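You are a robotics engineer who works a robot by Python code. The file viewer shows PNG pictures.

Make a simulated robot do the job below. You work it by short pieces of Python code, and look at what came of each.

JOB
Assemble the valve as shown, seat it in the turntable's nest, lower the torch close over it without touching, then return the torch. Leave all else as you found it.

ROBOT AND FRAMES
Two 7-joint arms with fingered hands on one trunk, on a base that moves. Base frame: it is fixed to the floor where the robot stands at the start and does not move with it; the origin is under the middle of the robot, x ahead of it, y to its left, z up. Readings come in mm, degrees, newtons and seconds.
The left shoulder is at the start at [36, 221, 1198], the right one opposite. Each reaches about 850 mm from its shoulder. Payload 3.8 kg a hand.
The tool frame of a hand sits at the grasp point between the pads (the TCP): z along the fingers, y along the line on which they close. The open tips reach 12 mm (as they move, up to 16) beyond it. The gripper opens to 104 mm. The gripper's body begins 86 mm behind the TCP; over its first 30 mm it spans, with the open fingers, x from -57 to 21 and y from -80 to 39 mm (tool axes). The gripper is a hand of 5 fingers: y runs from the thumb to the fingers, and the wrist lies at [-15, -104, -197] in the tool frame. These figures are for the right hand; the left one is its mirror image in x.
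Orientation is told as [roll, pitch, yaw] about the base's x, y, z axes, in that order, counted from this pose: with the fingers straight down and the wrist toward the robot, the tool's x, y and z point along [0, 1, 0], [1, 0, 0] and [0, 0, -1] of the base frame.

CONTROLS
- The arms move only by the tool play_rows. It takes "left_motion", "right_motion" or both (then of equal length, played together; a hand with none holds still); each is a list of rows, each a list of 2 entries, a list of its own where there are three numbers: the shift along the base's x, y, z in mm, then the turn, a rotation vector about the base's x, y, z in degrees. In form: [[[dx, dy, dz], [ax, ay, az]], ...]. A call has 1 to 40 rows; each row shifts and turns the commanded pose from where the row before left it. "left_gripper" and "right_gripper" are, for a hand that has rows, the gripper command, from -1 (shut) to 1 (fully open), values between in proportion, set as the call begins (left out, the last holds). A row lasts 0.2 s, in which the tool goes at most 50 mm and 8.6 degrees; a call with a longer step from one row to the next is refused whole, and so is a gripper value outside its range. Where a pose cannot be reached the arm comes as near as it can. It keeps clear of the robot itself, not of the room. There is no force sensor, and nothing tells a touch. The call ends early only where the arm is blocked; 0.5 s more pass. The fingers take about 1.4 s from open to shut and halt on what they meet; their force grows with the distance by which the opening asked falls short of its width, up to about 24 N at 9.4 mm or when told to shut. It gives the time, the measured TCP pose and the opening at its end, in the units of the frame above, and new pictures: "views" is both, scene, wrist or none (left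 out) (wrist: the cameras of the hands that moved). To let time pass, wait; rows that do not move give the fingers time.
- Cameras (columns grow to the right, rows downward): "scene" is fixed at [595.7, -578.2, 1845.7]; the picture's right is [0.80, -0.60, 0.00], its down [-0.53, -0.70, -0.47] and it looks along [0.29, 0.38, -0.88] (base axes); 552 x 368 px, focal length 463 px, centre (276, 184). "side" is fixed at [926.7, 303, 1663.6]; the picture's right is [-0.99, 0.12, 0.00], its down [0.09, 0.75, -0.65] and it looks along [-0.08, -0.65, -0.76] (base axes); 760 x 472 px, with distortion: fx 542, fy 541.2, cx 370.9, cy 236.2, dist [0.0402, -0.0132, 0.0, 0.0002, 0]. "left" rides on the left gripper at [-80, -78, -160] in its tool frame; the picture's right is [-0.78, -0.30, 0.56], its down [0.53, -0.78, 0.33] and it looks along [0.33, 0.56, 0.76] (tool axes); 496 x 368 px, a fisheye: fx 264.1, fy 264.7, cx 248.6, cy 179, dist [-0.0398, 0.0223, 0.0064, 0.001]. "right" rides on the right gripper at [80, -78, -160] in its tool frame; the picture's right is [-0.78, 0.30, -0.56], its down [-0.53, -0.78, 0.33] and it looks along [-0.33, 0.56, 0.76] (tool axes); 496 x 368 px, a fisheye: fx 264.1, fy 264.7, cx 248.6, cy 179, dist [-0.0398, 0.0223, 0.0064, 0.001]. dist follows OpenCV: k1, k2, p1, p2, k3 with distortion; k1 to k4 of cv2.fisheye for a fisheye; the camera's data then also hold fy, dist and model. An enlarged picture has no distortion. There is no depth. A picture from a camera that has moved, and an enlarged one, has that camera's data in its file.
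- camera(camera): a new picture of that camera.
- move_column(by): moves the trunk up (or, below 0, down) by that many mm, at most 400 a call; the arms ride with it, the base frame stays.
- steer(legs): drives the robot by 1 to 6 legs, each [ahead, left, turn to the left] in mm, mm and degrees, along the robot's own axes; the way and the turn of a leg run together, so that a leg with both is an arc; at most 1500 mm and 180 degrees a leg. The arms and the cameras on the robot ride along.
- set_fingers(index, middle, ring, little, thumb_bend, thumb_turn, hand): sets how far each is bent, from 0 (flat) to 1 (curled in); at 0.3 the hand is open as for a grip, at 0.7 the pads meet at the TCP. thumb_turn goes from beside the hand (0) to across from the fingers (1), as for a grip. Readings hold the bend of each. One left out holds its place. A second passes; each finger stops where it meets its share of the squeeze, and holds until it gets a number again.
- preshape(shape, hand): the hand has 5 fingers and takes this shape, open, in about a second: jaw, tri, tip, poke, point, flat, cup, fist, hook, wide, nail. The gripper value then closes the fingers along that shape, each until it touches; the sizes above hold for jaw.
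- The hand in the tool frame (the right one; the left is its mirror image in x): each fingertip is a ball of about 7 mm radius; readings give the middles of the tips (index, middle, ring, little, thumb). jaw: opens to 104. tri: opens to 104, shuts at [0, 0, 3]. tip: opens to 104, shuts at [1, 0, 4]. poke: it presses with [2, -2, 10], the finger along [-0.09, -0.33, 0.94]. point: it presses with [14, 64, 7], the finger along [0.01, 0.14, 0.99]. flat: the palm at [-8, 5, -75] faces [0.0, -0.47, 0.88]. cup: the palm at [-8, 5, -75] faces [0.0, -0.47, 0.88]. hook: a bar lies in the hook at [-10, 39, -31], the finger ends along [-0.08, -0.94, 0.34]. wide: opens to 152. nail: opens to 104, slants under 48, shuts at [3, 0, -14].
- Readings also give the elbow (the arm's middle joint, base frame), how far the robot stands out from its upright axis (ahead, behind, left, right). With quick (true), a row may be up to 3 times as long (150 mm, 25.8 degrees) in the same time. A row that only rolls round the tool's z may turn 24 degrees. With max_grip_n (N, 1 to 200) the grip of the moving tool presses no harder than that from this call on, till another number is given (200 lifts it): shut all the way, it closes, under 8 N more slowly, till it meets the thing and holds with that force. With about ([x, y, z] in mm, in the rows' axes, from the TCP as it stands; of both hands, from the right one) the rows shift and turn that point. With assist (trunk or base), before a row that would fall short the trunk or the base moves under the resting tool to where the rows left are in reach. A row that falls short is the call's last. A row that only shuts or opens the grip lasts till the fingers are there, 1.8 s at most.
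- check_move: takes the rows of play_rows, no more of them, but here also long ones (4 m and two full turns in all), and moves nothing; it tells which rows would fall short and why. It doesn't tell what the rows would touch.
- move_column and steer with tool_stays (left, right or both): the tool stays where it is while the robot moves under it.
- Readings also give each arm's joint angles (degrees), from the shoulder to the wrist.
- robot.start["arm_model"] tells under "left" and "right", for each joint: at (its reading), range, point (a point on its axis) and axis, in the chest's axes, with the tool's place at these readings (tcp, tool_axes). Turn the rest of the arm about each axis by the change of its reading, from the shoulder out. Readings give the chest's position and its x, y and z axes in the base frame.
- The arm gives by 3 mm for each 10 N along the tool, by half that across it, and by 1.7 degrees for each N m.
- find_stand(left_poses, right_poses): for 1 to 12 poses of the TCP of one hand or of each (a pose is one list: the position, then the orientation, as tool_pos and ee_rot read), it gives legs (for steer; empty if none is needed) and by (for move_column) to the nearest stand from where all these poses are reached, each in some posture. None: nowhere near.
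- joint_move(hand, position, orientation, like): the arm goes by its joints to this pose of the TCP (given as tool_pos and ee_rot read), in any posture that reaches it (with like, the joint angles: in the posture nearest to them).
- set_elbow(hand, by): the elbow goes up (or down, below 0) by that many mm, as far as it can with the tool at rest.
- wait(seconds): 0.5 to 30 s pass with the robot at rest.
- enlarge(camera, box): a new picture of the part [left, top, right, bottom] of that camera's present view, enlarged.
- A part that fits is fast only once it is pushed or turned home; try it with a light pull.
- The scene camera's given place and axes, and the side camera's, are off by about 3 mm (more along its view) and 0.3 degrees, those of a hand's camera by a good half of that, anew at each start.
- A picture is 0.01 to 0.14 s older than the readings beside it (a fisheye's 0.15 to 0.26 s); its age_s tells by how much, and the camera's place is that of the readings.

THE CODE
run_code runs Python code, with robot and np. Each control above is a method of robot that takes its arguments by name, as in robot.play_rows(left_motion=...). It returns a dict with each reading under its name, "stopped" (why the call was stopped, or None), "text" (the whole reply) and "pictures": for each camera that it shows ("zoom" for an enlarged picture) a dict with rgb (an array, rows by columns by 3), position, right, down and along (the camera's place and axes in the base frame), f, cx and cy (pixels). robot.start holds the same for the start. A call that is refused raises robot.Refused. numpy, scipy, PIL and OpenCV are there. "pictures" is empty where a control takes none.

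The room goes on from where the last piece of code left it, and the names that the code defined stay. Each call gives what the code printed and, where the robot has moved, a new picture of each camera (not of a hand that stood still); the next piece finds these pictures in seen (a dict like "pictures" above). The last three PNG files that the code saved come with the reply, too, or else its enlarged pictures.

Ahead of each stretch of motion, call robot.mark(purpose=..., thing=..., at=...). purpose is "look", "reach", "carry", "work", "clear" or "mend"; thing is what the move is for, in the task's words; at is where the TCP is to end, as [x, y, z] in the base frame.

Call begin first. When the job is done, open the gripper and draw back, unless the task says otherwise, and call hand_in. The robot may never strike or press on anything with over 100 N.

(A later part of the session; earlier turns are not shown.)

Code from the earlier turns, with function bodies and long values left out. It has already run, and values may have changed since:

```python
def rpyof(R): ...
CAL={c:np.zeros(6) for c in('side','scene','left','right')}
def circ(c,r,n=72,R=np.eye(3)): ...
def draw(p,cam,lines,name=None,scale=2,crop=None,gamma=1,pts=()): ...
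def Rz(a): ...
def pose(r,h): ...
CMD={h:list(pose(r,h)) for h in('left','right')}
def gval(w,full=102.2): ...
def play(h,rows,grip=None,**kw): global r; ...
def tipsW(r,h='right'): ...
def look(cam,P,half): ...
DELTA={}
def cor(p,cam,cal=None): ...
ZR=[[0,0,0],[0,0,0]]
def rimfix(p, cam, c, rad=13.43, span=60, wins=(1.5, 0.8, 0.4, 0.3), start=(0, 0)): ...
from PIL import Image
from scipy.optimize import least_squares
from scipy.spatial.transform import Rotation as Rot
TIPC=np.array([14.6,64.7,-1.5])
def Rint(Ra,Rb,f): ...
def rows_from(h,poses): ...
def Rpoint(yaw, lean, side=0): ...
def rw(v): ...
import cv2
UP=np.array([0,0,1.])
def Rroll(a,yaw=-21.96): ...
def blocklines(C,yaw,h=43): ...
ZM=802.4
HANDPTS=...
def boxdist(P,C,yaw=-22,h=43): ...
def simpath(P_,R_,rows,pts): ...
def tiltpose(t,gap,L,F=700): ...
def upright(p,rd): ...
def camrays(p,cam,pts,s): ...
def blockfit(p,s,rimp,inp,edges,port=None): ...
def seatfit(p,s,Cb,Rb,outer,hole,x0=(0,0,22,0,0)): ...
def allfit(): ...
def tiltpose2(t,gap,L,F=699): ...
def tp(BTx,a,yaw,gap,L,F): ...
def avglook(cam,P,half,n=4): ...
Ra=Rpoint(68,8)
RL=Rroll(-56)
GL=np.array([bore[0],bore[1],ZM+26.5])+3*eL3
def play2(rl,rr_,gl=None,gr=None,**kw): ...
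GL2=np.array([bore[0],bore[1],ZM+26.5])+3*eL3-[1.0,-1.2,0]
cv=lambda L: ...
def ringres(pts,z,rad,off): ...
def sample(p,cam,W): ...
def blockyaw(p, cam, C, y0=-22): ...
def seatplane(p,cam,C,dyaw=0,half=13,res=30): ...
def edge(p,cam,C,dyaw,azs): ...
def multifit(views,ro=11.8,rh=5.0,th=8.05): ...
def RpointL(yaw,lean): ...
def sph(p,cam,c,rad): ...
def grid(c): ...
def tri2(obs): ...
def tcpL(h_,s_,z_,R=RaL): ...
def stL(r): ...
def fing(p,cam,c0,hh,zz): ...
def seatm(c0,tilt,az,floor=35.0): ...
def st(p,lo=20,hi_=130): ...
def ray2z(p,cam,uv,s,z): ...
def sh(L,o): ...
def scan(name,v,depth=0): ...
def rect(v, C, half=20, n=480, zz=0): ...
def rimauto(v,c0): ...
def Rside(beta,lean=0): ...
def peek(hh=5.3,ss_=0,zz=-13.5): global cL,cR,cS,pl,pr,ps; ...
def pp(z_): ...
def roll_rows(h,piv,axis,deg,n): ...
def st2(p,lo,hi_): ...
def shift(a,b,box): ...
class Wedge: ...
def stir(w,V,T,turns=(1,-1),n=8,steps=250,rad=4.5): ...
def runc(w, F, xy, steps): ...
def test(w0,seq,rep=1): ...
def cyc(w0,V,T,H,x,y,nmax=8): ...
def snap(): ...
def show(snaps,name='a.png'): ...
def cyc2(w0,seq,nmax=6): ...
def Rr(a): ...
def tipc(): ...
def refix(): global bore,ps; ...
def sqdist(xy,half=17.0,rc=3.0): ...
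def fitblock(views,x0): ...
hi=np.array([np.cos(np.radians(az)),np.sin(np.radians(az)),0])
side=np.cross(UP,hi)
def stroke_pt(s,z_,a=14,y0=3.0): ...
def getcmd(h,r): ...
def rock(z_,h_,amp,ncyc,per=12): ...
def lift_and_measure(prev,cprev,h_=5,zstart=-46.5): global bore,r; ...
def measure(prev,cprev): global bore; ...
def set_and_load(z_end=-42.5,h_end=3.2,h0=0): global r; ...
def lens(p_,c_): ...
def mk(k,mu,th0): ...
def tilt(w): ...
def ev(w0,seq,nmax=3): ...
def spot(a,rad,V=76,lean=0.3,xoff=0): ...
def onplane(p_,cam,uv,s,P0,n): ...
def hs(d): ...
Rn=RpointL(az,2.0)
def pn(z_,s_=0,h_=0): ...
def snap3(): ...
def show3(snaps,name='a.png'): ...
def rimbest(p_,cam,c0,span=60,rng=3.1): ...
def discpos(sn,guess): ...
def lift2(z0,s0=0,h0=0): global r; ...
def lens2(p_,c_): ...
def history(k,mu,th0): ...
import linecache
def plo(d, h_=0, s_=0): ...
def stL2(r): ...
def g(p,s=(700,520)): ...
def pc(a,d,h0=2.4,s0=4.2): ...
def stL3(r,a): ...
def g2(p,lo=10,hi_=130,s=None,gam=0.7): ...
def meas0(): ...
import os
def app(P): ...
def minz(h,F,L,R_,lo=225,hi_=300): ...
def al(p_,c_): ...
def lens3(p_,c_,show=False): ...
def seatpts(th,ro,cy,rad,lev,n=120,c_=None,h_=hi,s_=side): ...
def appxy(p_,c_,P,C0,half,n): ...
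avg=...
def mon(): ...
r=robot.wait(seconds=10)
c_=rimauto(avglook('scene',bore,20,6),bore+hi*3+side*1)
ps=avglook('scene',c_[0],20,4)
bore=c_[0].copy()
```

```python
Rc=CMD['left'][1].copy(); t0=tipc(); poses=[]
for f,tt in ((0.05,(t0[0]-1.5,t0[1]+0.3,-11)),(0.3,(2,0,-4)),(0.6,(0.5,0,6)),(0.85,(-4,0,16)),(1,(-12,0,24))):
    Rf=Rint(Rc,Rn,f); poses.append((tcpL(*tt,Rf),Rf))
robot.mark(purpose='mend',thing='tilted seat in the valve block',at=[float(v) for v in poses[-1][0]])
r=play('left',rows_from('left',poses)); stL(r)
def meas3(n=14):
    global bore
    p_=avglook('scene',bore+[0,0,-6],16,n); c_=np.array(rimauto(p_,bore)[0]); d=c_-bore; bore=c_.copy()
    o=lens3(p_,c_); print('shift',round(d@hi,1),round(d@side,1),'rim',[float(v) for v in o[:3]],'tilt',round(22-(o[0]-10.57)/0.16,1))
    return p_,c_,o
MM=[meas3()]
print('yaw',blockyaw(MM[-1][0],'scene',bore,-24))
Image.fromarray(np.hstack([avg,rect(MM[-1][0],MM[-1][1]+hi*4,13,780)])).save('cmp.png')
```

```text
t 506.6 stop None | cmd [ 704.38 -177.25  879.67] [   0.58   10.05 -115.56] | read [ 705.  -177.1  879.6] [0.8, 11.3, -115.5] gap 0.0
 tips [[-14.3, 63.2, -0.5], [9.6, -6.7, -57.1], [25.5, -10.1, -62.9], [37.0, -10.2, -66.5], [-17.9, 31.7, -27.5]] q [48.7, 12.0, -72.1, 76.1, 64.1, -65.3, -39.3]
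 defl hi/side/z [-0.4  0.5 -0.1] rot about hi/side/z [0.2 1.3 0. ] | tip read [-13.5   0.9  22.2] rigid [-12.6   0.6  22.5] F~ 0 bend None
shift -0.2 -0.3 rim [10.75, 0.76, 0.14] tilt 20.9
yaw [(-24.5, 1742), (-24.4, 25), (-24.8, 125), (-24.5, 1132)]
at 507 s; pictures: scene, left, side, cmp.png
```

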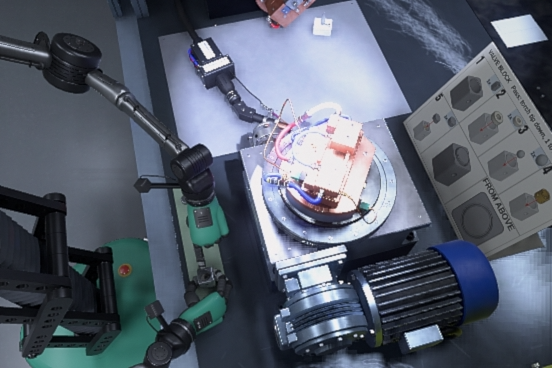

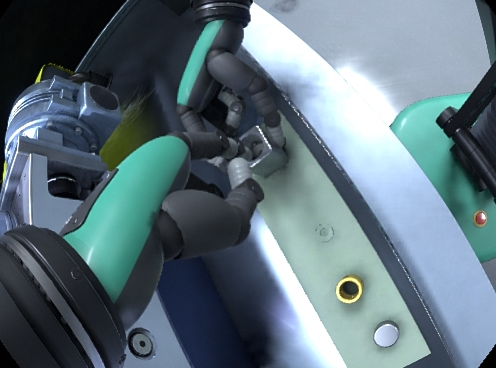

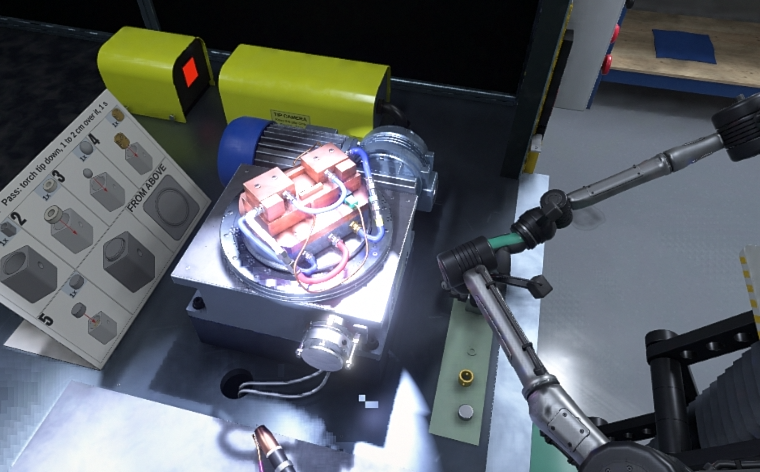

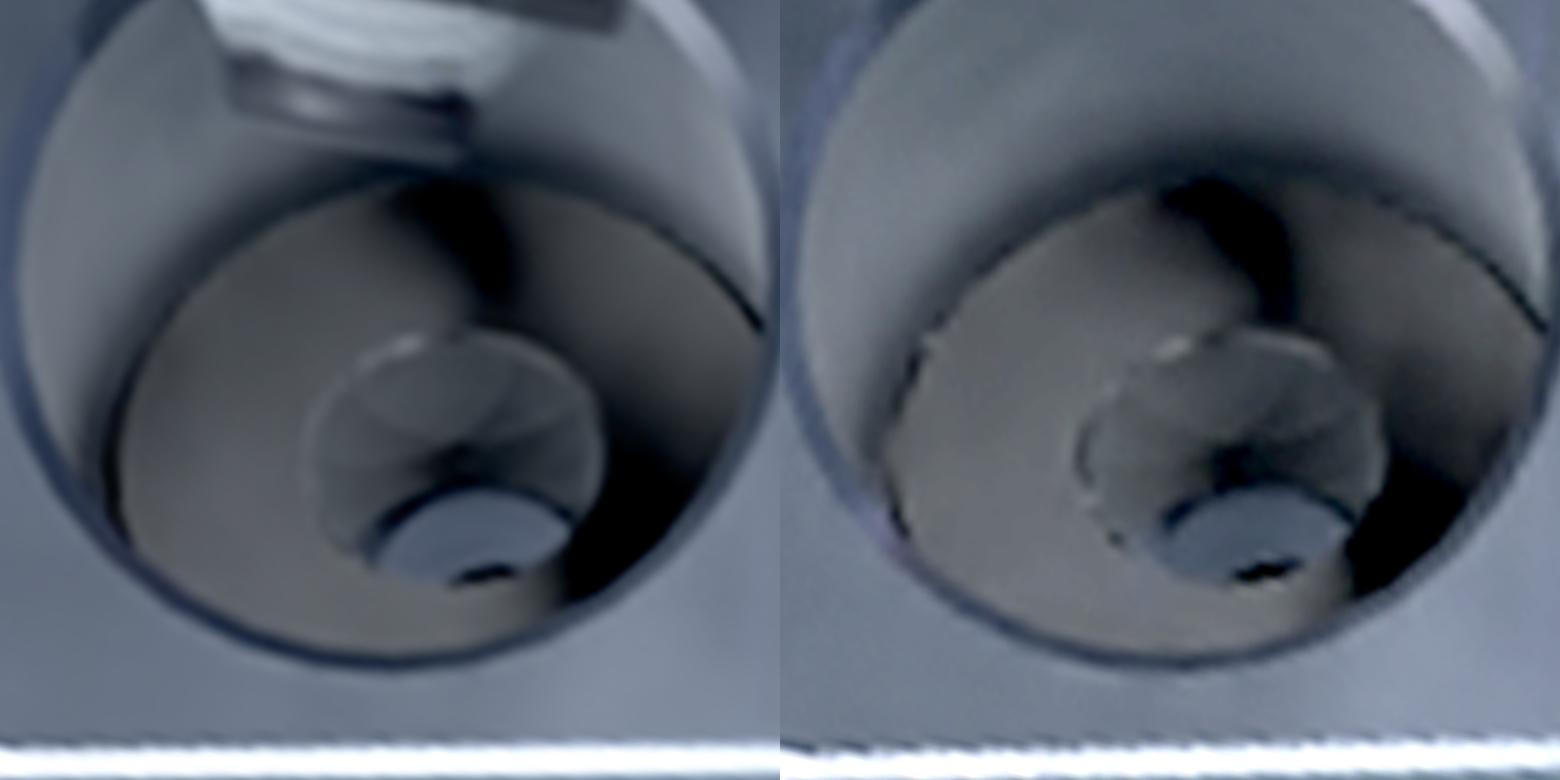

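```python
az=-114.5; hi=np.array([np.cos(np.radians(az)),np.sin(np.radians(az)),0]); side=np.cross(UP,hi)
RP=Rpoint(az+180,22); RL=Rroll(-56,-24.5)
def tR(h_,s_,z_,R_): return bore+hi*h_+side*s_+UP*z_-R_@TIPC
Ph=tR(-7,0,20,RP)
c0,Rc=CMD['right']
posesR=[(c0-8*Rc[:,2],Rc),(c0-22*Rc[:,2],Rc)]
n=15
for i in range(1,n+1):
    f=i/n; f=0.8*f+0.2*(0.5-0.5*np.cos(np.pi*f))
    posesR.append(((1-f)**2*(c0-30*Rc[:,2])+2*f*(1-f)*(c0-85*Rc[:,2]+UP*22)+f*f*Ph,Rint(Rc,RP,f)))
rowsR=rows_from('right',posesR); print(max(np.linalg.norm(x[1]) for x in rowsR))
op=HANDPTS['tri'].copy(); op[:3,1]=[33,33,-33]
print([(float(a_),float(b_)) for a_,b_ in simpath(c0,Rc,rowsR,op)])
GL=np.array([bore[0],bore[1],ZM+26.5])-3*hi-[1.0,-1.2,0]; preL=GL-50*RL[:,2]
cL,RcL=CMD['left']; posesL=[]
n=17
for i in range(1,n+1):
    f=i/n; f=0.8*f+0.2*(0.5-0.5*np.cos(np.pi*f))
    posesL.append(((1-f)**2*cL+2*f*(1-f)*(GL-95*RL[:,2]+UP*15)+f*f*preL,Rint(RcL,RL,f)))
rowsL=rows_from('left',posesL); print(max(np.linalg.norm(x[1]) for x in rowsL))
op=HANDPTS['tri'].copy(); op[:3,1]=[36,36,-36]; op[:,0]*=-1
print([(float(a_),float(b_)) for a_,b_ in simpath(cL,RcL,rowsL,op)])
print(robot.check_move(left_motion=rowsL,right_motion=rowsR)['text'][:700])
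ext=rowsR+rows_from.__call__('right',[(posesR[-1][0],RP)])[0:0]+[rw(-UP*34+hi*11),rw(-UP*28+hi*10)]
print(robot.check_move(right_motion=ext)['text'][:300])
```

```text
8.732905459630665
[(12.0, 7.0), (20.0, 7.0), (31.0, 12.0), (38.0, 14.0), (44.0, 18.0), (50.0, 21.0), (55.0, 24.0), (60.0, 27.0), (64.0, 29.0), (67.0, 31.0), (69.0, 31.0), (70.0, 31.0), (71.0, 31.0), (70.0, 30.0), (70.0, 28.0), (69.0, 27.0), (67.0, 25.0)]
7.102286824454403
[(63.0, 28.0), (65.0, 31.0), (68.0, 33.0), (70.0, 35.0), (70.0, 37.0), (69.0, 38.0), (68.0, 39.0), (66.0, 40.0), (64.0, 40.0), (62.0, 39.0), (60.0, 38.0), (58.0, 37.0), (55.0, 34.0), (52.0, 32.0), (48.0, 29.0), (43.0, 27.0), (38.0, 24.0)]
every row is in reach
left fingertips at the last pose, as now bent (base frame): [[731.0, -231.0, 867.0], [694.0, -146.0, 881.0], [697.0, -132.0, 872.0], [701.0, -123.0, 864.0], [711.0, -199.0, 886.0]]
right fingertips at the last pose, as now bent (base frame): [[650.0, -270.0, 882.0], [665.0, -277.0, 883.0], [685.0, -273.0, 955.0], [697.0, -275.0, 961.0], [643.0, -307.0, 906.0]]
every row is in reach
right fingertips at the last pose, as now bent (base frame): [[641.0, -289.0, 820.0], [657.0, -296.0, 821.0], [676.0, -292.0, 893.0], [688.0, -294.0, 899.0], [634.0, -326.0, 844.0]]
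at 507 s; pictures: scene, side
```

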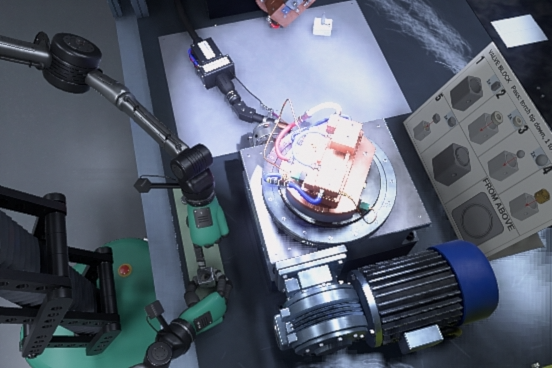

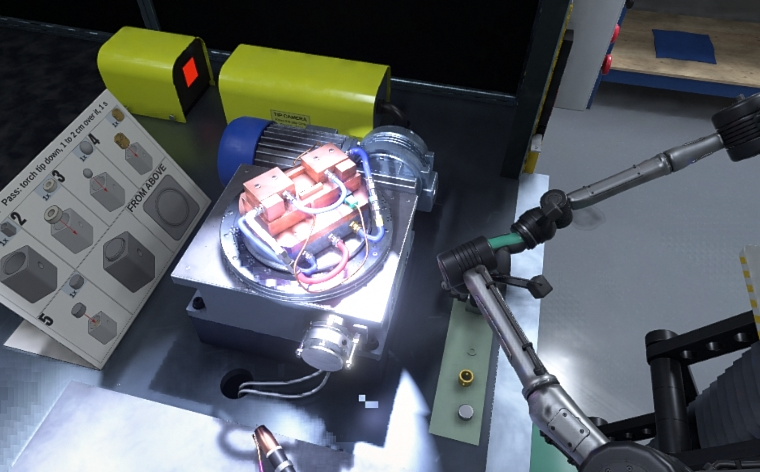

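```python
posesR=[(c0-8*Rc[:,2],Rc),(c0-22*Rc[:,2],Rc)]
n=16
for i in range(1,n+1):
    f=i/n; f=0.8*f+0.2*(0.5-0.5*np.cos(np.pi*f))
    posesR.append(((1-f)**2*(c0-30*Rc[:,2])+2*f*(1-f)*(c0-85*Rc[:,2]+UP*22)+f*f*Ph,Rint(Rc,RP,f)))
rowsR=rows_from('right',posesR); print(max(np.linalg.norm(x[1]) for x in rowsR))
robot.mark(purpose='mend',thing='valve block',at=[float(v) for v in preL])
r=robot.preshape(shape='tri',hand='left')
r=play('right',[ZR],gval(52))
r=play2(rowsL,rowsR,gl=gval(56))
r=robot.preshape(shape='point',hand='right')
print(np.round(tipsW(r,'left')-bore,1),np.round(tipsW(r,'right')-bore,1))
a=look('side',bore,60); b=look('left',bore,60)
Image.fromarray(np.hstack([g(a,(760,472)),g(b,(472,472))])).save('sw.png')
```

```text
8.176505533821453
t 509.2 stop None | cmd [ 659.2 -240.5  826.8] [ 55.4  -0.4 -24.5] | read [ 658.5 -240.3  825.5] [55.3, -0.4, -24.4] gap 52.7
 tips [[10.2, 32.7, 4.2], [-8.9, 34.5, 4.0], [-25.1, -7.2, -55.9], [-36.0, -8.5, -63.0], [0.5, -35.8, 3.3]] q [-6.9, 42.9, -29.3, 89.0, 122.8, -19.2, -29.5]
left cmd [ 676.  -196.8  856.9] [-56.    0.  -24.5] read [677.7, -196.7, 856.3] [-55.8, 1.0, -25.4] gap 57.0
right cmd [ 651.2 -289.7  896.6] [-0.6 30.  65.5] read [652.0, -289.0, 895.7] [-0.7, 30.1, 65.4] gap 52.7
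t 513.4 stopped None
[[ 47.4  18.5  15.1]
 [ 51.5  27.3   0. ]
 [ 38.1  98.7  21.5]
 [ 42.9 109.1  16.8]
 [-14.6  54.8   9.8]] [[  4.7   9.2  18.6]
 [ 11.3 -34.6 101.2]
 [ 22.6 -44.3 104.4]
 [ 35.6 -45.5 108.5]
 [ -6.2  -4.   58.2]]
at 515 s; pictures: scene, right, left, side, sw.png
```

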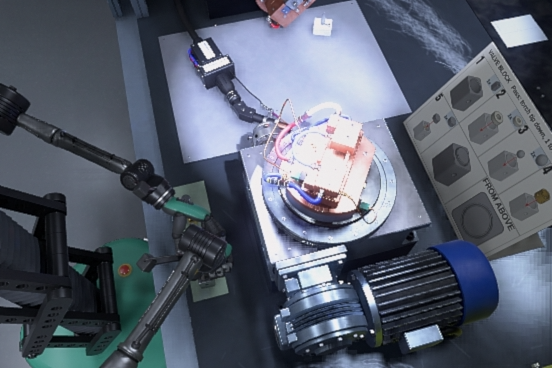

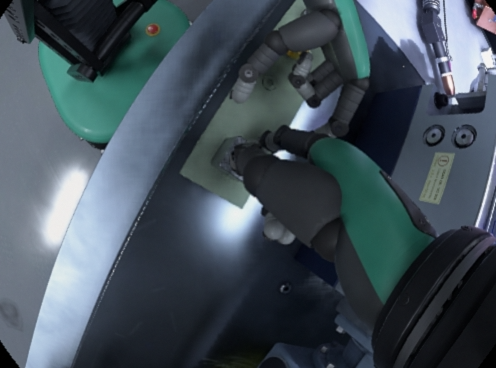

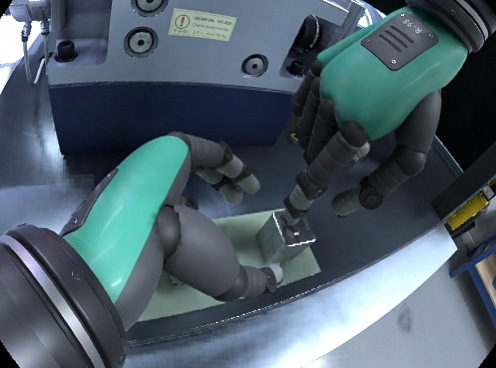

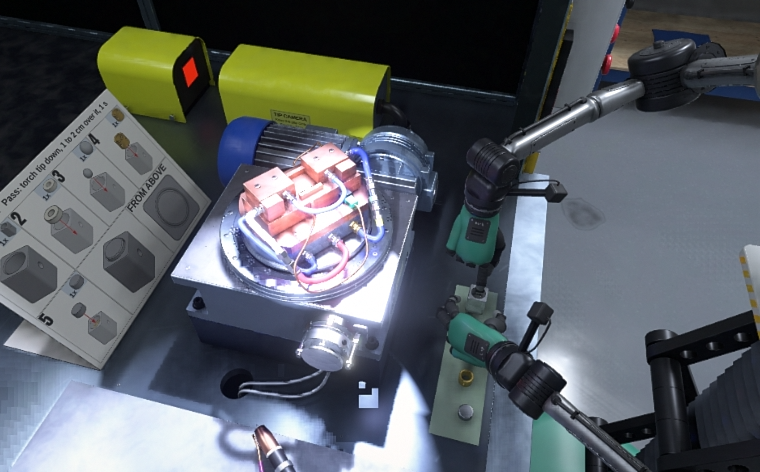

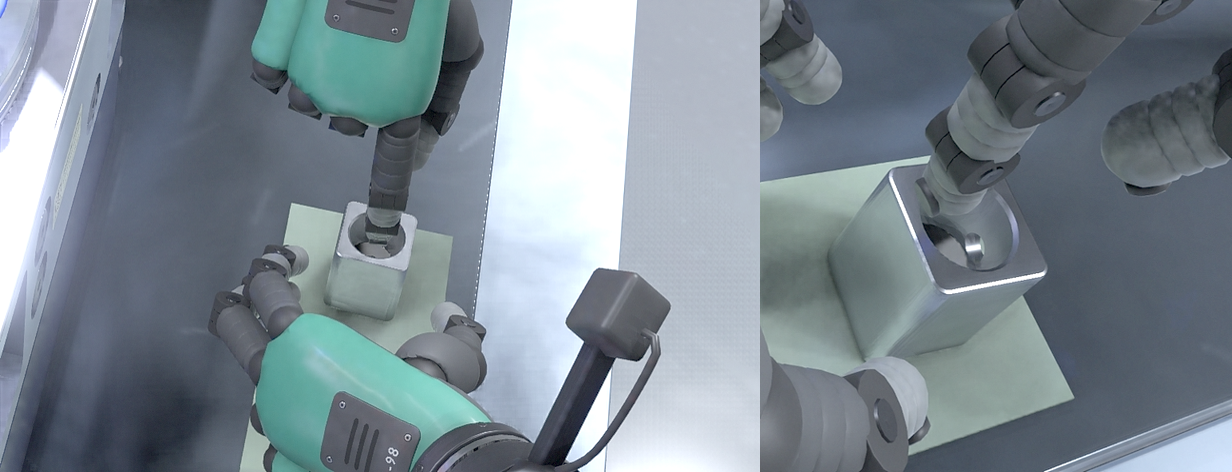

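```python
robot.mark(purpose='mend',thing='valve block',at=[float(v) for v in GL])
r=play('left',rows_from('left',[(GL-d*RL[:,2],RL) for d in (40,26,13,4,0)]),gval(44))
r=play('left',[ZR],-1,max_grip_n=24)
s1=avglook('side',bore-[0,0,6],16,6); l1=avglook('left',bore-[0,0,4],24,3)
o=rimfix(s1,'side',bore,wins=(3,1.5,0.8,0.4)); oL=rimfix(l1,'left',bore,wins=(3,1.5,0.8,0.4)); print(bore,o,oL)
tp=tipsW(r,'right')[0]; print(tp-bore,r['right_fingertips'][0])
draw(s1,'side',[circ(np.array(o[0]),13.5),sph(s1,'side',tp,7)],'d1.png',scale=2,gamma=0.6)
draw(l1,'left',[circ(np.array(oL[0]),13.5),sph(l1,'left',tp,7)],'d2.png',scale=2,gamma=0.6)
```

```text
t 516.4 stop None | cmd [ 658.81 -234.48  828.9 ] [-56.    0.  -24.5] | read [ 659.5 -233.5  829.2] [-55.8, 1.0, -25.5] gap 44.2
 tips [[-8.6, 29.8, 4.0], [8.8, 28.6, 4.0], [25.0, -7.4, -55.2], [35.3, -7.5, -62.0], [-0.5, -29.9, 2.7]] q [4.8, 6.7, -42.8, 78.3, 42.4, -17.5, 30.3]
t 517.9 stop None | cmd [ 658.81 -234.48  828.9 ] [-56.    0.  -24.5] | read [ 659.9 -233.7  828.8] [-55.8, 1.0, -25.4] gap 26.0
 tips [[-9.9, 21.2, 4.0], [9.4, 21.6, 3.8], [24.9, -6.5, -61.1], [36.3, -6.0, -65.9], [0.6, -20.7, 2.3]] q [4.8, 6.6, -42.8, 78.2, 42.3, -17.5, 30.3]
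[ 658.56 -238.41  845.34] (array([ 657.39, -237.62,  845.34]), np.float64(0.023832364932547596)) (array([ 660.49, -236.12,  845.34]), np.float64(0.13575905601550328))
[ 2.76  4.81 18.77] [14.4, 62.8, 0.0]
at 518 s; pictures: scene, left, side, d1.png, d2.png
```

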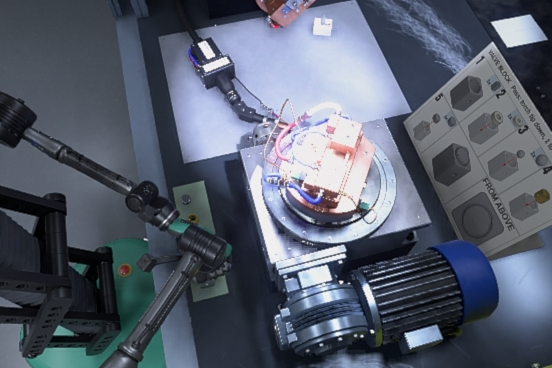

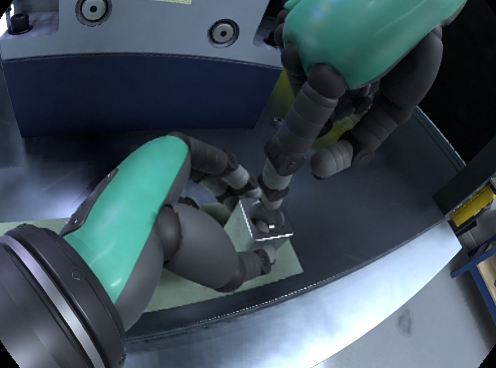

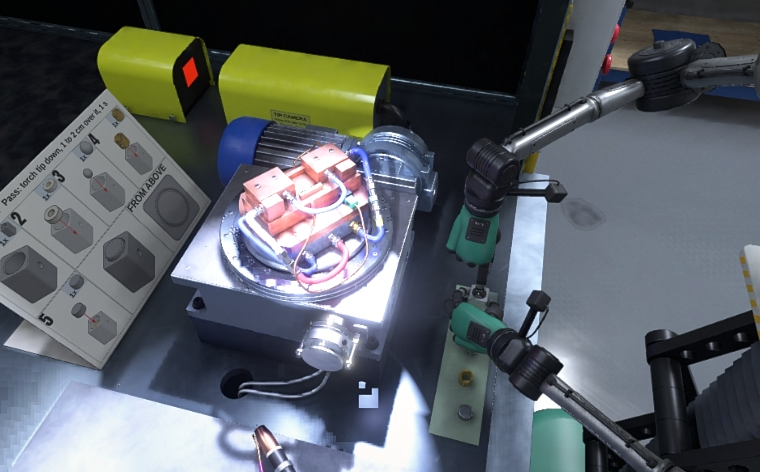

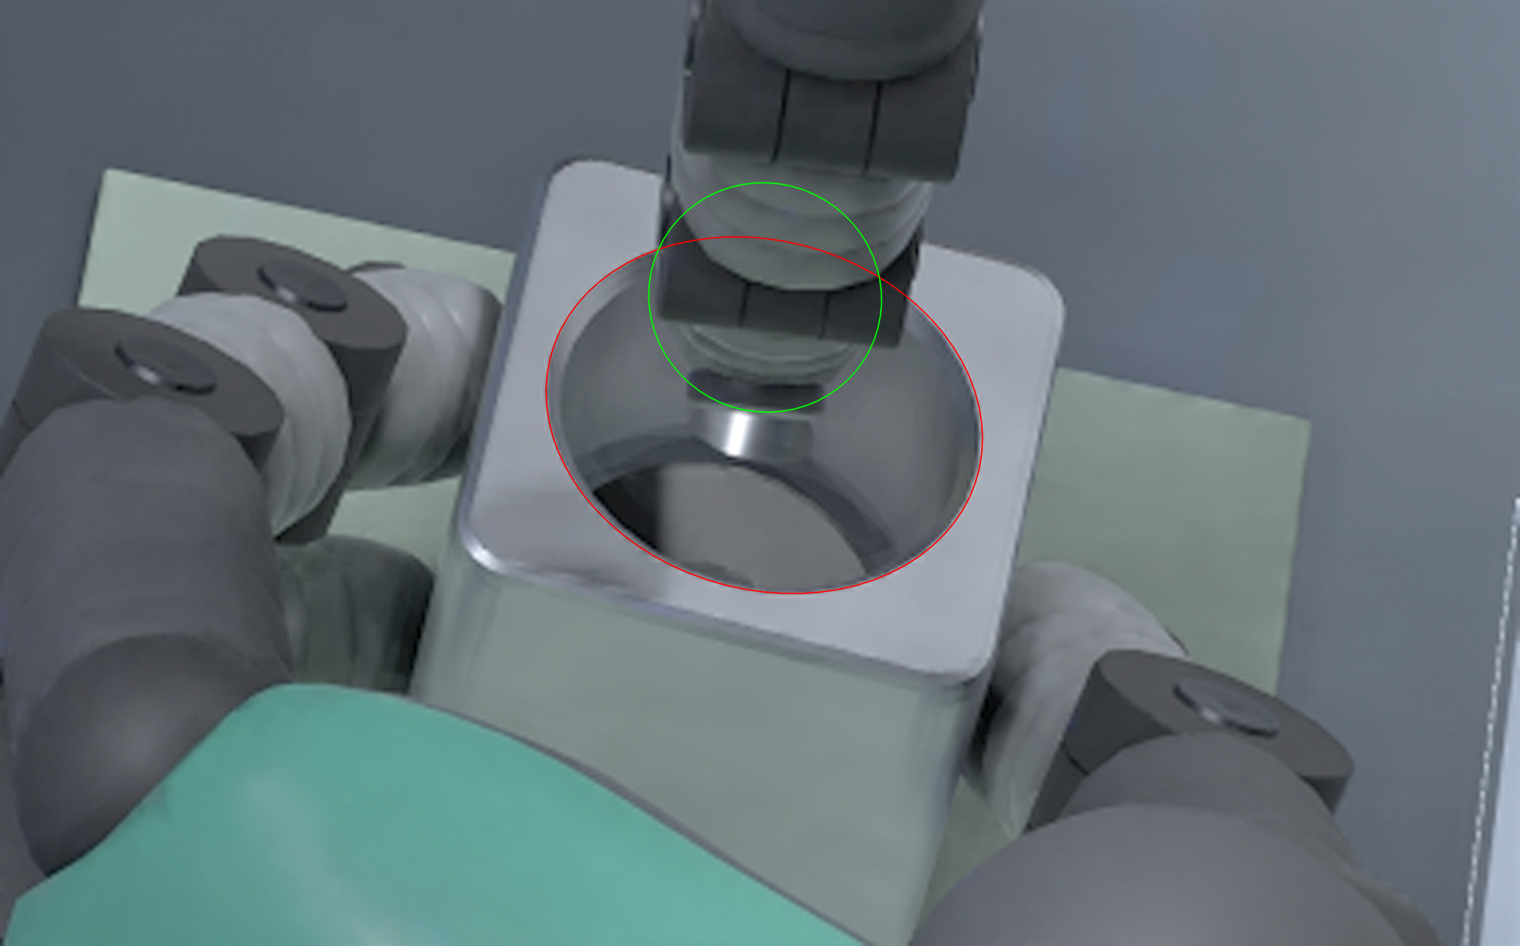

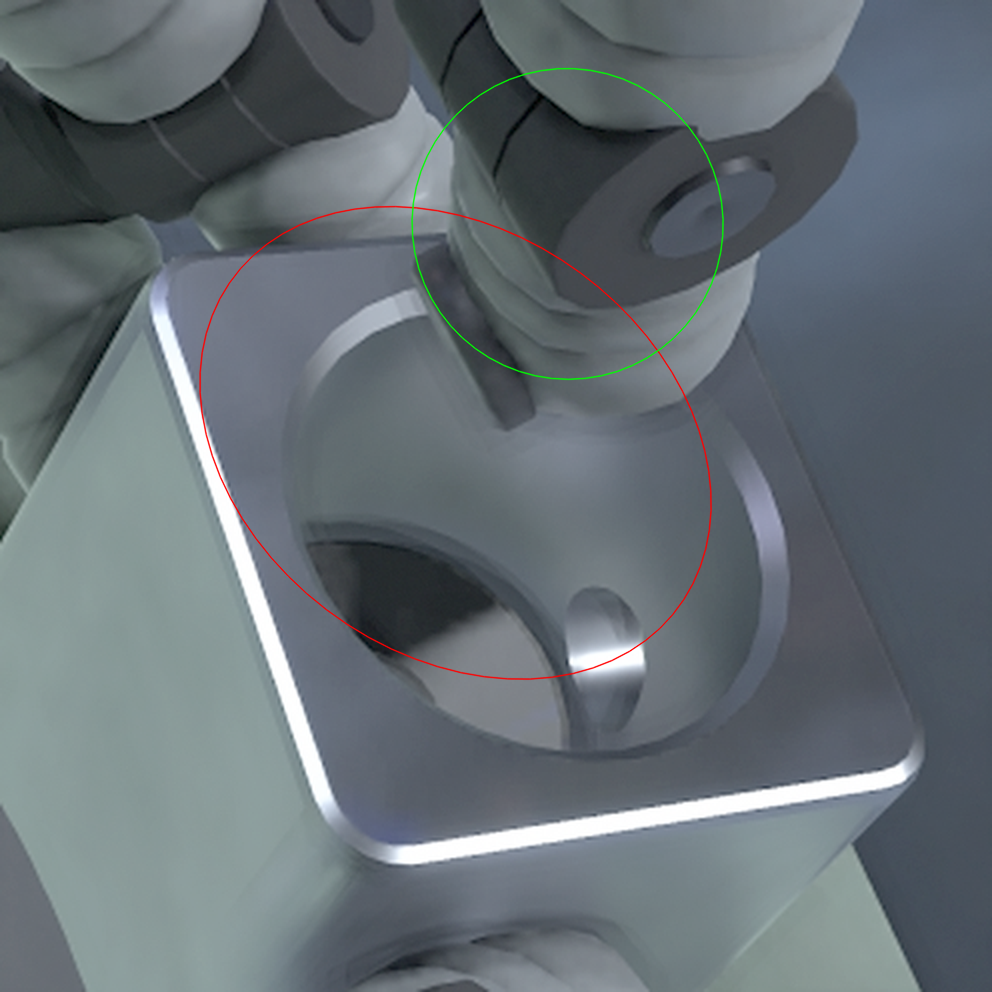

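```python
bore=np.array(o[0]); TIPR=np.array([14.4,62.8,0.0])
def tR(h_,s_,z_,R_=None):
    R_=RP if R_ is None else R_
    return (bore+hi*h_+side*s_+UP*z_-R_@TIPR,R_)
def stR(r):
    P,R=pose(r,'right'); d=P-CMD['right'][0]; w=np.degrees(Rot.from_matrix(R@CMD['right'][1].T).as_rotvec())
    t=tipsW(r,'right')[0]-bore; dt=R.T@d; Fv=-R@(dt/np.array([0.15,0.15,0.3]))
    print(' defl hi/side/z',np.round([d@hi,d@side,d[2]],1),'rot',np.round([w@hi,w@side,w[2]],1),'| tip',np.round([t@hi,t@side,t[2]],1),r['right_fingertips'][0],'| F on seat',np.round([Fv@hi,Fv@side,Fv[2]]),'tot',round(np.linalg.norm(Fv)),'| left',r['left_tool_pos'],r['stopped'])
def tipcR():
    t=CMD['right'][0]+CMD['right'][1]@TIPR-bore; return np.array([t@hi,t@side,t[2]])
print(tipcR()); stR(r)
best=None
for dx in np.arange(-5,5.1,1.25):
    for dy in np.arange(-5,5.1,1.25):
        try: c,e=rimfix(l1,'left',bore+[dx,dy,0],wins=(0.9,0.4,0.3))
        except Exception: continue
        if best is None or e<best[1]: best=(np.array(c),e)
print(best); OFFL=best[0]-bore
poses=[tR(*a) for a in((-4,0.2,14),(-1.5,0.3,6),(0.8,0.3,-2),(2.4,0.3,-8),(3.4,0.3,-12),(4.0,0.3,-14.5),(4.8,0.3,-17))]
robot.mark(purpose='mend',thing='tilted seat in the valve block',at=[float(v) for v in poses[-1][0]])
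r=play('right',rows_from('right',poses)); stR(r)
def shot(nm):
    global s1,l1
    s1=avglook('side',bore-[0,0,6],16,5); l1=avglook('left',bore-[0,0,4],24,2); tp=tipsW(r,'right')[0]
    draw(s1,'side',[circ(bore,13.5),sph(s1,'side',tp,7)],'_1.png',scale=1.15,gamma=0.6)
    draw(l1,'left',[circ(bore+OFFL,13.5),sph(l1,'left',tp+OFFL,7)],'_2.png',scale=1.4,gamma=0.6)
    a=np.array(Image.open('_1.png').convert('RGB')); b=np.array(Image.open('_2.png').convert('RGB')); os.remove('_1.png'); os.remove('_2.png')
    b=cv2.resize(b,(a.shape[0],a.shape[0]),interpolation=cv2.INTER_AREA)
    Image.fromarray(np.hstack([a,b])).save(nm)
shot('p0.png')
```

```text
[-4.37  1.61 19.65]
 defl hi/side/z [-0.9  0.3 -1. ] rot [-0.2  0.  -0.2] | tip [-5.3  1.9 18.8] [14.4, 62.8, 0.0] | F on seat [ 6. -2.  5.] tot 8 | left [659.9, -233.7, 828.8] None
(array([ 658.67, -239.34,  845.34]), np.float64(0.03783864993097548))
t 519.6 stop None | cmd [ 646.22 -297.47  859.92] [-0.6  30.05 65.45] | read [ 647.8 -295.2  859.9] [-0.5, 29.8, 65.4] gap 0.0
 tips [[13.8, 62.0, 0.0], [-9.6, -6.9, -57.0], [-25.6, -9.4, -62.5], [-37.2, -10.5, -67.0], [17.9, 31.4, -25.9]] q [40.3, 45.0, -64.5, 94.6, 60.0, -74.5, -43.5]
 defl hi/side/z [-2.7  0.5 -0. ] rot [-0.1  0.2 -0.1] | tip [  2.6   1.4 -16.4] [13.8, 62.0, 0.0] | F on seat [16. -3.  4.] tot 17 | left [659.4, -233.3, 828.9] None
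at 520 s; pictures: scene, right, side, p0.png
```

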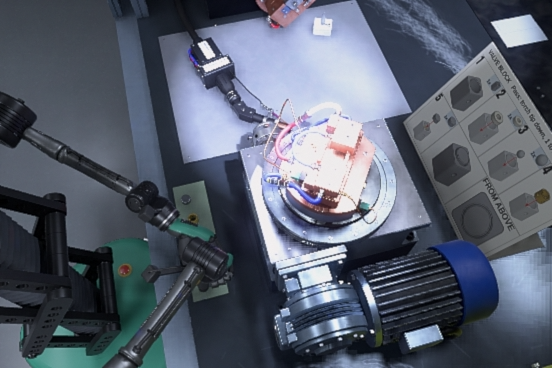

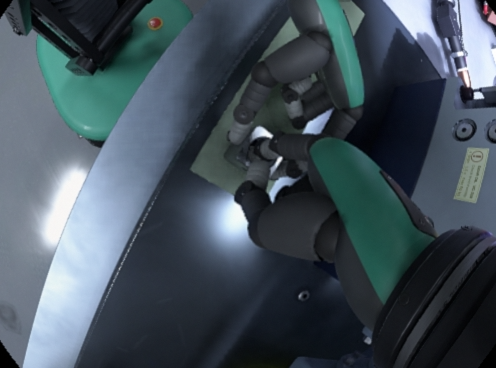

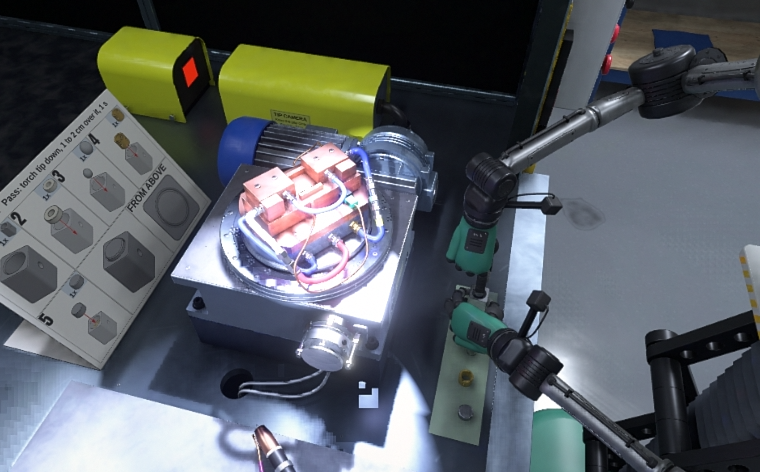

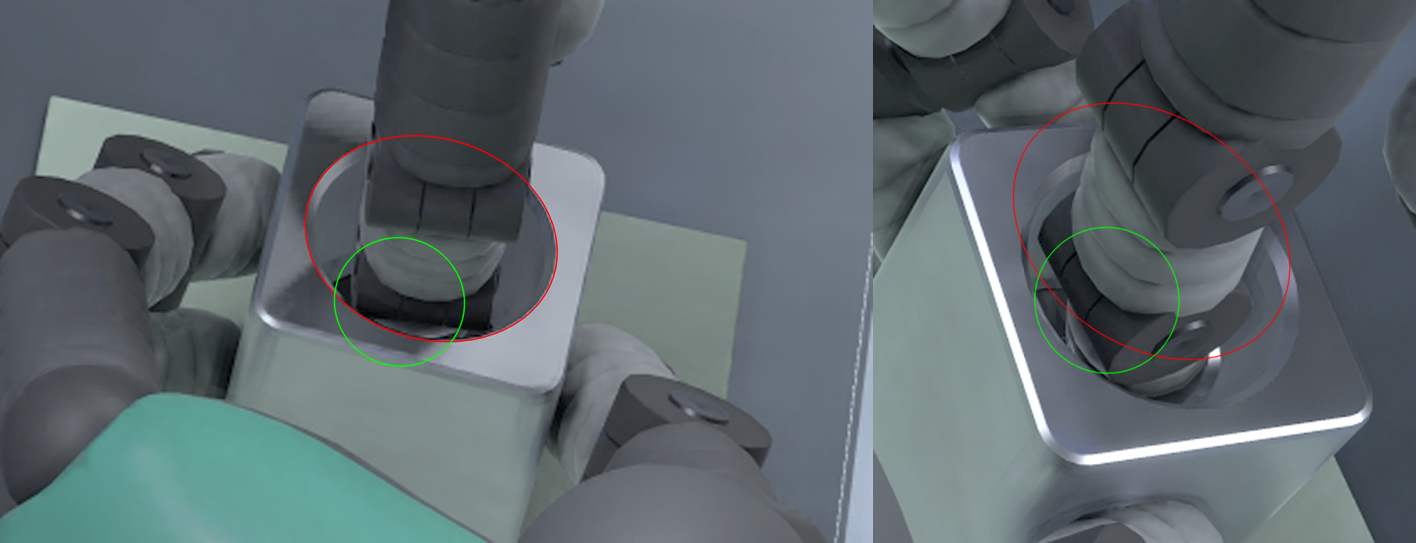

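```python
l1=avglook('left',bore-[0,0,4],24,4); res=[]
for dx in np.arange(-9,9.1,1.5):
    for dy in np.arange(-9,9.1,1.5):
        try: c,e=rimfix(l1,'left',bore+[dx,dy,0],wins=(0.9,0.4,0.3))
        except Exception: continue
        res.append((round(e,3),np.round(np.array(c)-bore,1).tolist()))
print(sorted(res)[:8]); print(CAL, DELTA)
Image.fromarray(g2(l1,0,170,2.6)).save('l1.png')
```

```text
[(np.float64(0.027), [-0.2, 8.0, 0.0]), (np.float64(0.035), [-1.7, 9.3, 0.0]), (np.float64(0.041), [7.3, 8.8, 0.0]), (np.float64(0.042), [6.7, -6.7, 0.0]), (np.float64(0.043), [-1.9, 8.2, 0.0]), (np.float64(0.047), [3.0, 5.9, 0.0]), (np.float64(0.056), [-3.7, 4.5, 0.0]), (np.float64(0.056), [-0.3, -2.8, 0.0])]
{'side': array([-1.03,  1.48, -0.41,  0.05,  0.21,  0.08]), 'scene': array([ 2.27,  0.27,  4.66,  0.05, -0.06, -0.16]), 'left': array([ 0.65,  0.94,  1.18,  0.09,  0.04, -0.06]), 'right': array([-1.43, -1.25,  0.42,  0.07, -0.13,  0.05])} {(np.float64(448.9), np.float64(-56.5), np.float64(1107.5)): array([-0.22,  0.04, -0.17, -0.07, -0.09, -0.03]), (np.float64(329.2), np.float64(-355.2), np.float64(1136.4)): array([ 1.18, -0.14,  0.03,  0.05,  0.09, -0.16]), (np.float64(323.1), np.float64(39.7), np.float64(1110.4)): array([-0.82,  2.91, -0.06,  0.16,  0.02,  0.33]), (np.float64(666.8), np.float64(-37.7), np.float64(1111.5)): array([ 0.37, -1.01, -0.22, -0.08, -0.05, -0.08]), (np.float64(691.3), np.float64(-36.0), np.float64(1000.7)): array([-0.78, -0.36,  0.61, -0.07,  0.01, -0.  ]), (np.float64(694.1), np.float64(-37.4), np.float64(976.2)): array([-1.68, -0.06,  1.08, -0.04,  0.07,  0.14]), (np.float64(694.4), np.float64(-36.7), np.float64(976.0)): array([-2.1 , -0.17, -0.04, -0.  ,  0.03,  0.02]), (np.float64(703.3), np.float64(-34.3), np.float64(975.0)): array([-0.94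,  0.96, -0.32, -0.04,  0.02,  0.01]), (np.float64(703.4), np.float64(-32.4), np.float64(983.0)): array([-1.63,  0.18, -1.38, -0.11, -0.01,  0.24]), (np.float64(702.2), np.float64(-31.7), np.float64(974.5)): array([-0.01, -0.93,  0.35, -0.01,  0.01,  0.03]), (np.float64(648.2), np.float64(-104.4), np.float64(1009.5)): array([ 0.59, -0.65,  0.26, -0.02, -0.01,  0.02]), (np.float64(619.7), np.float64(201.5), np.float64(1041.3)): array([-0.45, -1.48,  0.92,  0.02, -0.1 ,  0.08]), (np.float64(620.1), np.float64(-108.1), np.float64(950.8)): array([0.25, 0.07, 1.96, 0.02, 0.05, 0.05]), (np.float64(619.8), np.float64(201.5), np.float64(1041.3)): array([-0.78, -2.15,  0.5 ,  0.03,  0.01,  0.13]), (np.float64(620.6), np.float64(-107.6), np.float64(945.5)): array([ 0.07, -0.98,  1.17, -0.02,  0.03,  0.13]), (np.float64(622.3), np.float64(-107.8), np.float64(956.5)): array([-0.85, -0.58, -0.46, -0.05, -0.02, -0.  ]), (np.float64(619.7), np.float64(201.6), np.float64(1041.3)): array([ 0.16, -0.3 ,  0.37, -0.18, -0.  ,  0.07]), (np.float64(577.8), np.float64(-141.4), np.float64(990.3)): array([-0.77,  0.6 ,  0.52,  0.  ,  0.  ,  0.  ]), (np.float64(619.8), np.float64(201.4), np.float64(1041.3)): array([-0.29,  1.41,  2.03,  0.  ,  0.  ,  0.  ]), (np.float64(577.7), np.float64(-141.0), np.float64(988.5)): array([-0.29, -1.52,  0.56,  0.  ,  0.  ,  0.  ]), (np.float64(577.4), np.float64(-141.1), np.float64(988.9)): array([0.19, 0.59, 0.19, 0.  , 0.  , 0.  ])}
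at 520 s; pictures: l1.png
```

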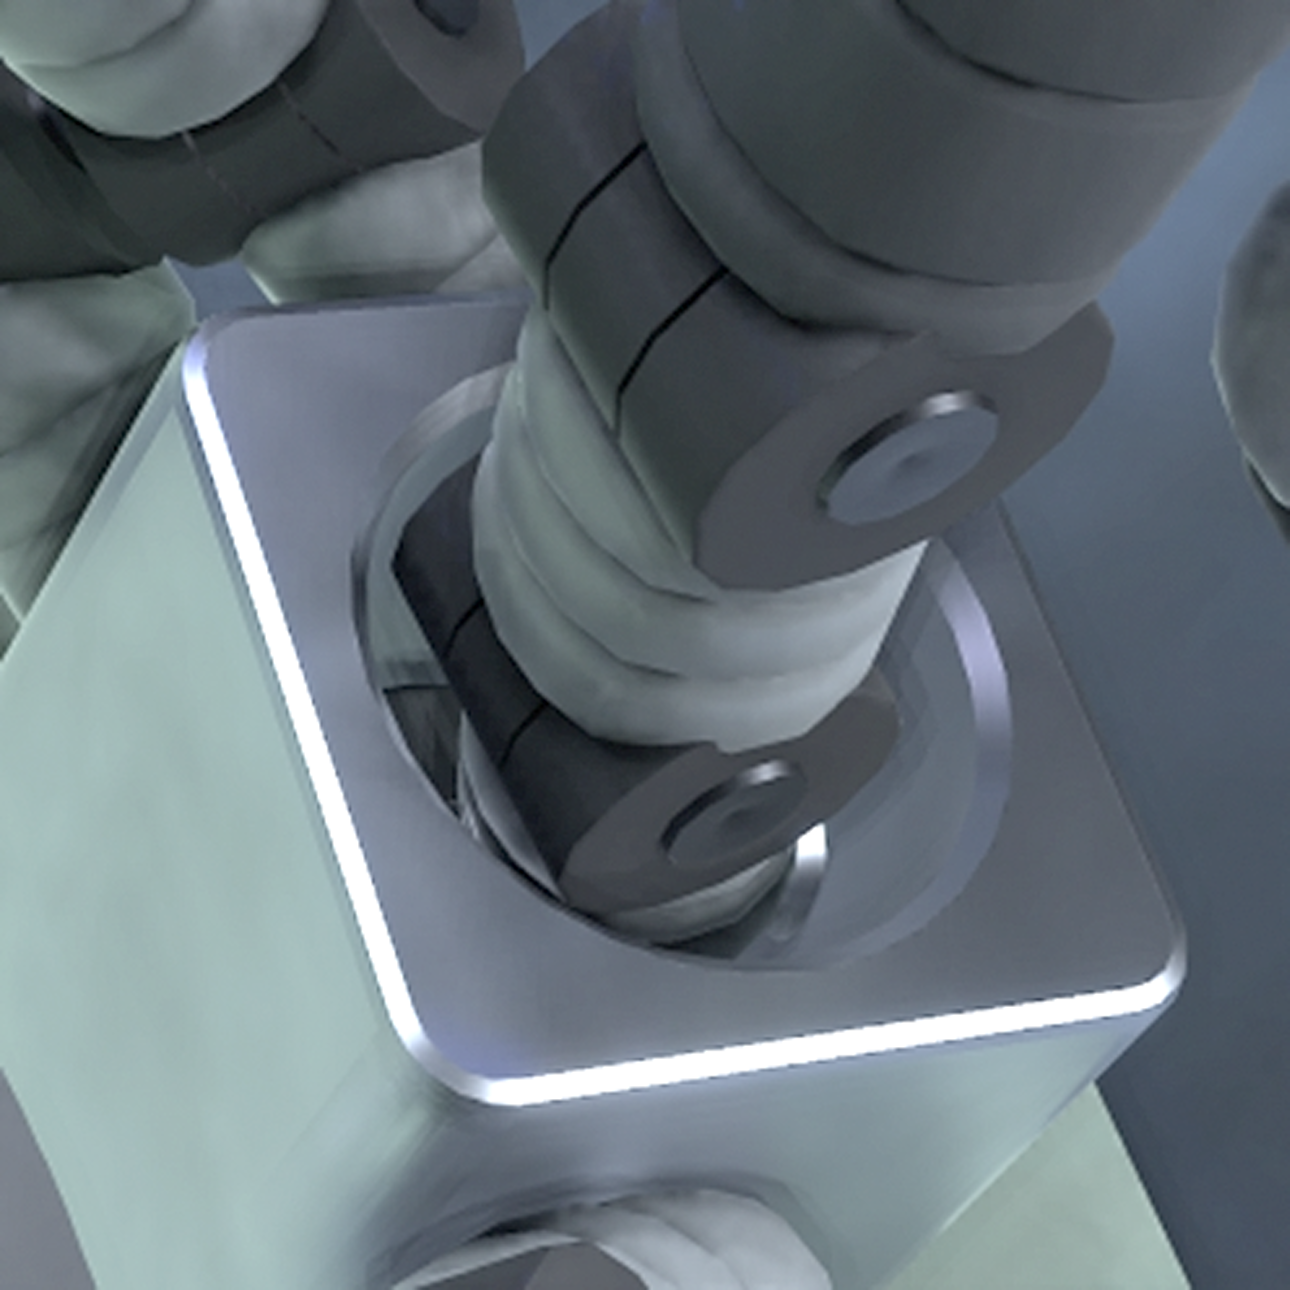

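```python
q=cor(l1,'left'); S_=2.6
def ray(q,u,v):
    d=np.array(q['along'])+(u-q['cx'])/q['f']*np.array(q['right'])+(v-q['cy'])/q['f']*np.array(q['down']); return np.array(q['position']),d/np.linalg.norm(d)
def hit(q,u,v,n,P0):
    o_,d=ray(q,u,v); return o_+d*((P0-o_)@n)/(d@n)
def resid(x):
    C=bore+x[:3]; h_=Rz(x[3])@hi; s_=np.cross(UP,h_); out=[]
    for u,v in((490,1092),(830,1043),(1160,995)): out.append((hit(q,u/S_,v/S_,UP,C-0.35*UP)-C)@s_+16.65)
    for u,v in((197,385),(300,700),(405,1020)): out.append((hit(q,u/S_,v/S_,UP,C-0.35*UP)-C)@h_+16.65)
    for u,v in((1012,740),(965,560),(352,580),(400,440),(760,969),(560,905),(950,900)): out.append(np.linalg.norm(hit(q,u/S_,v/S_,UP,C)-C)-13.45)
    return out+[x[2]*0.05]
s=least_squares(resid,[0,0,0,0]); print(np.round(s.x,2),np.round(s.fun,2)); OFFL=s.x[:3].copy(); CL=bore+OFFL
for nm,(u,v),w in(('DIP',(738,815),8.0),('PIP',(912,462),8.8)):
    for s0 in(0.3,1.4):
        P=hit(q,u/S_,v/S_,side,CL+side*(s0-w))-CL; print(nm,s0,np.round([P@hi,P[2]],1))
draw(l1,'left',[circ(CL,13.45)]+[sph(l1,'left',CL+hi*h_+side*0.8+UP*z_,7) for h_,z_ in((0,-16),(2.6,-14.6),(5,-13.5))],'l2.png',scale=2.6,gamma=0.6)
```

```text
[-2.26 -0.37 -1.43 -0.79] [ 0.14  0.13  0.14  0.09  0.08  0.09 -0.09  0.15  0.23 -0.08  0.23  0.24  0.09 -0.07]
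DIP 0.3 [-1.4  0.7]
DIP 1.4 [ 0.2 -1.6]
PIP 0.3 [-7.3 26.9]
PIP 1.4 [-5.9 25. ]
at 520 s; pictures: l2.png
```

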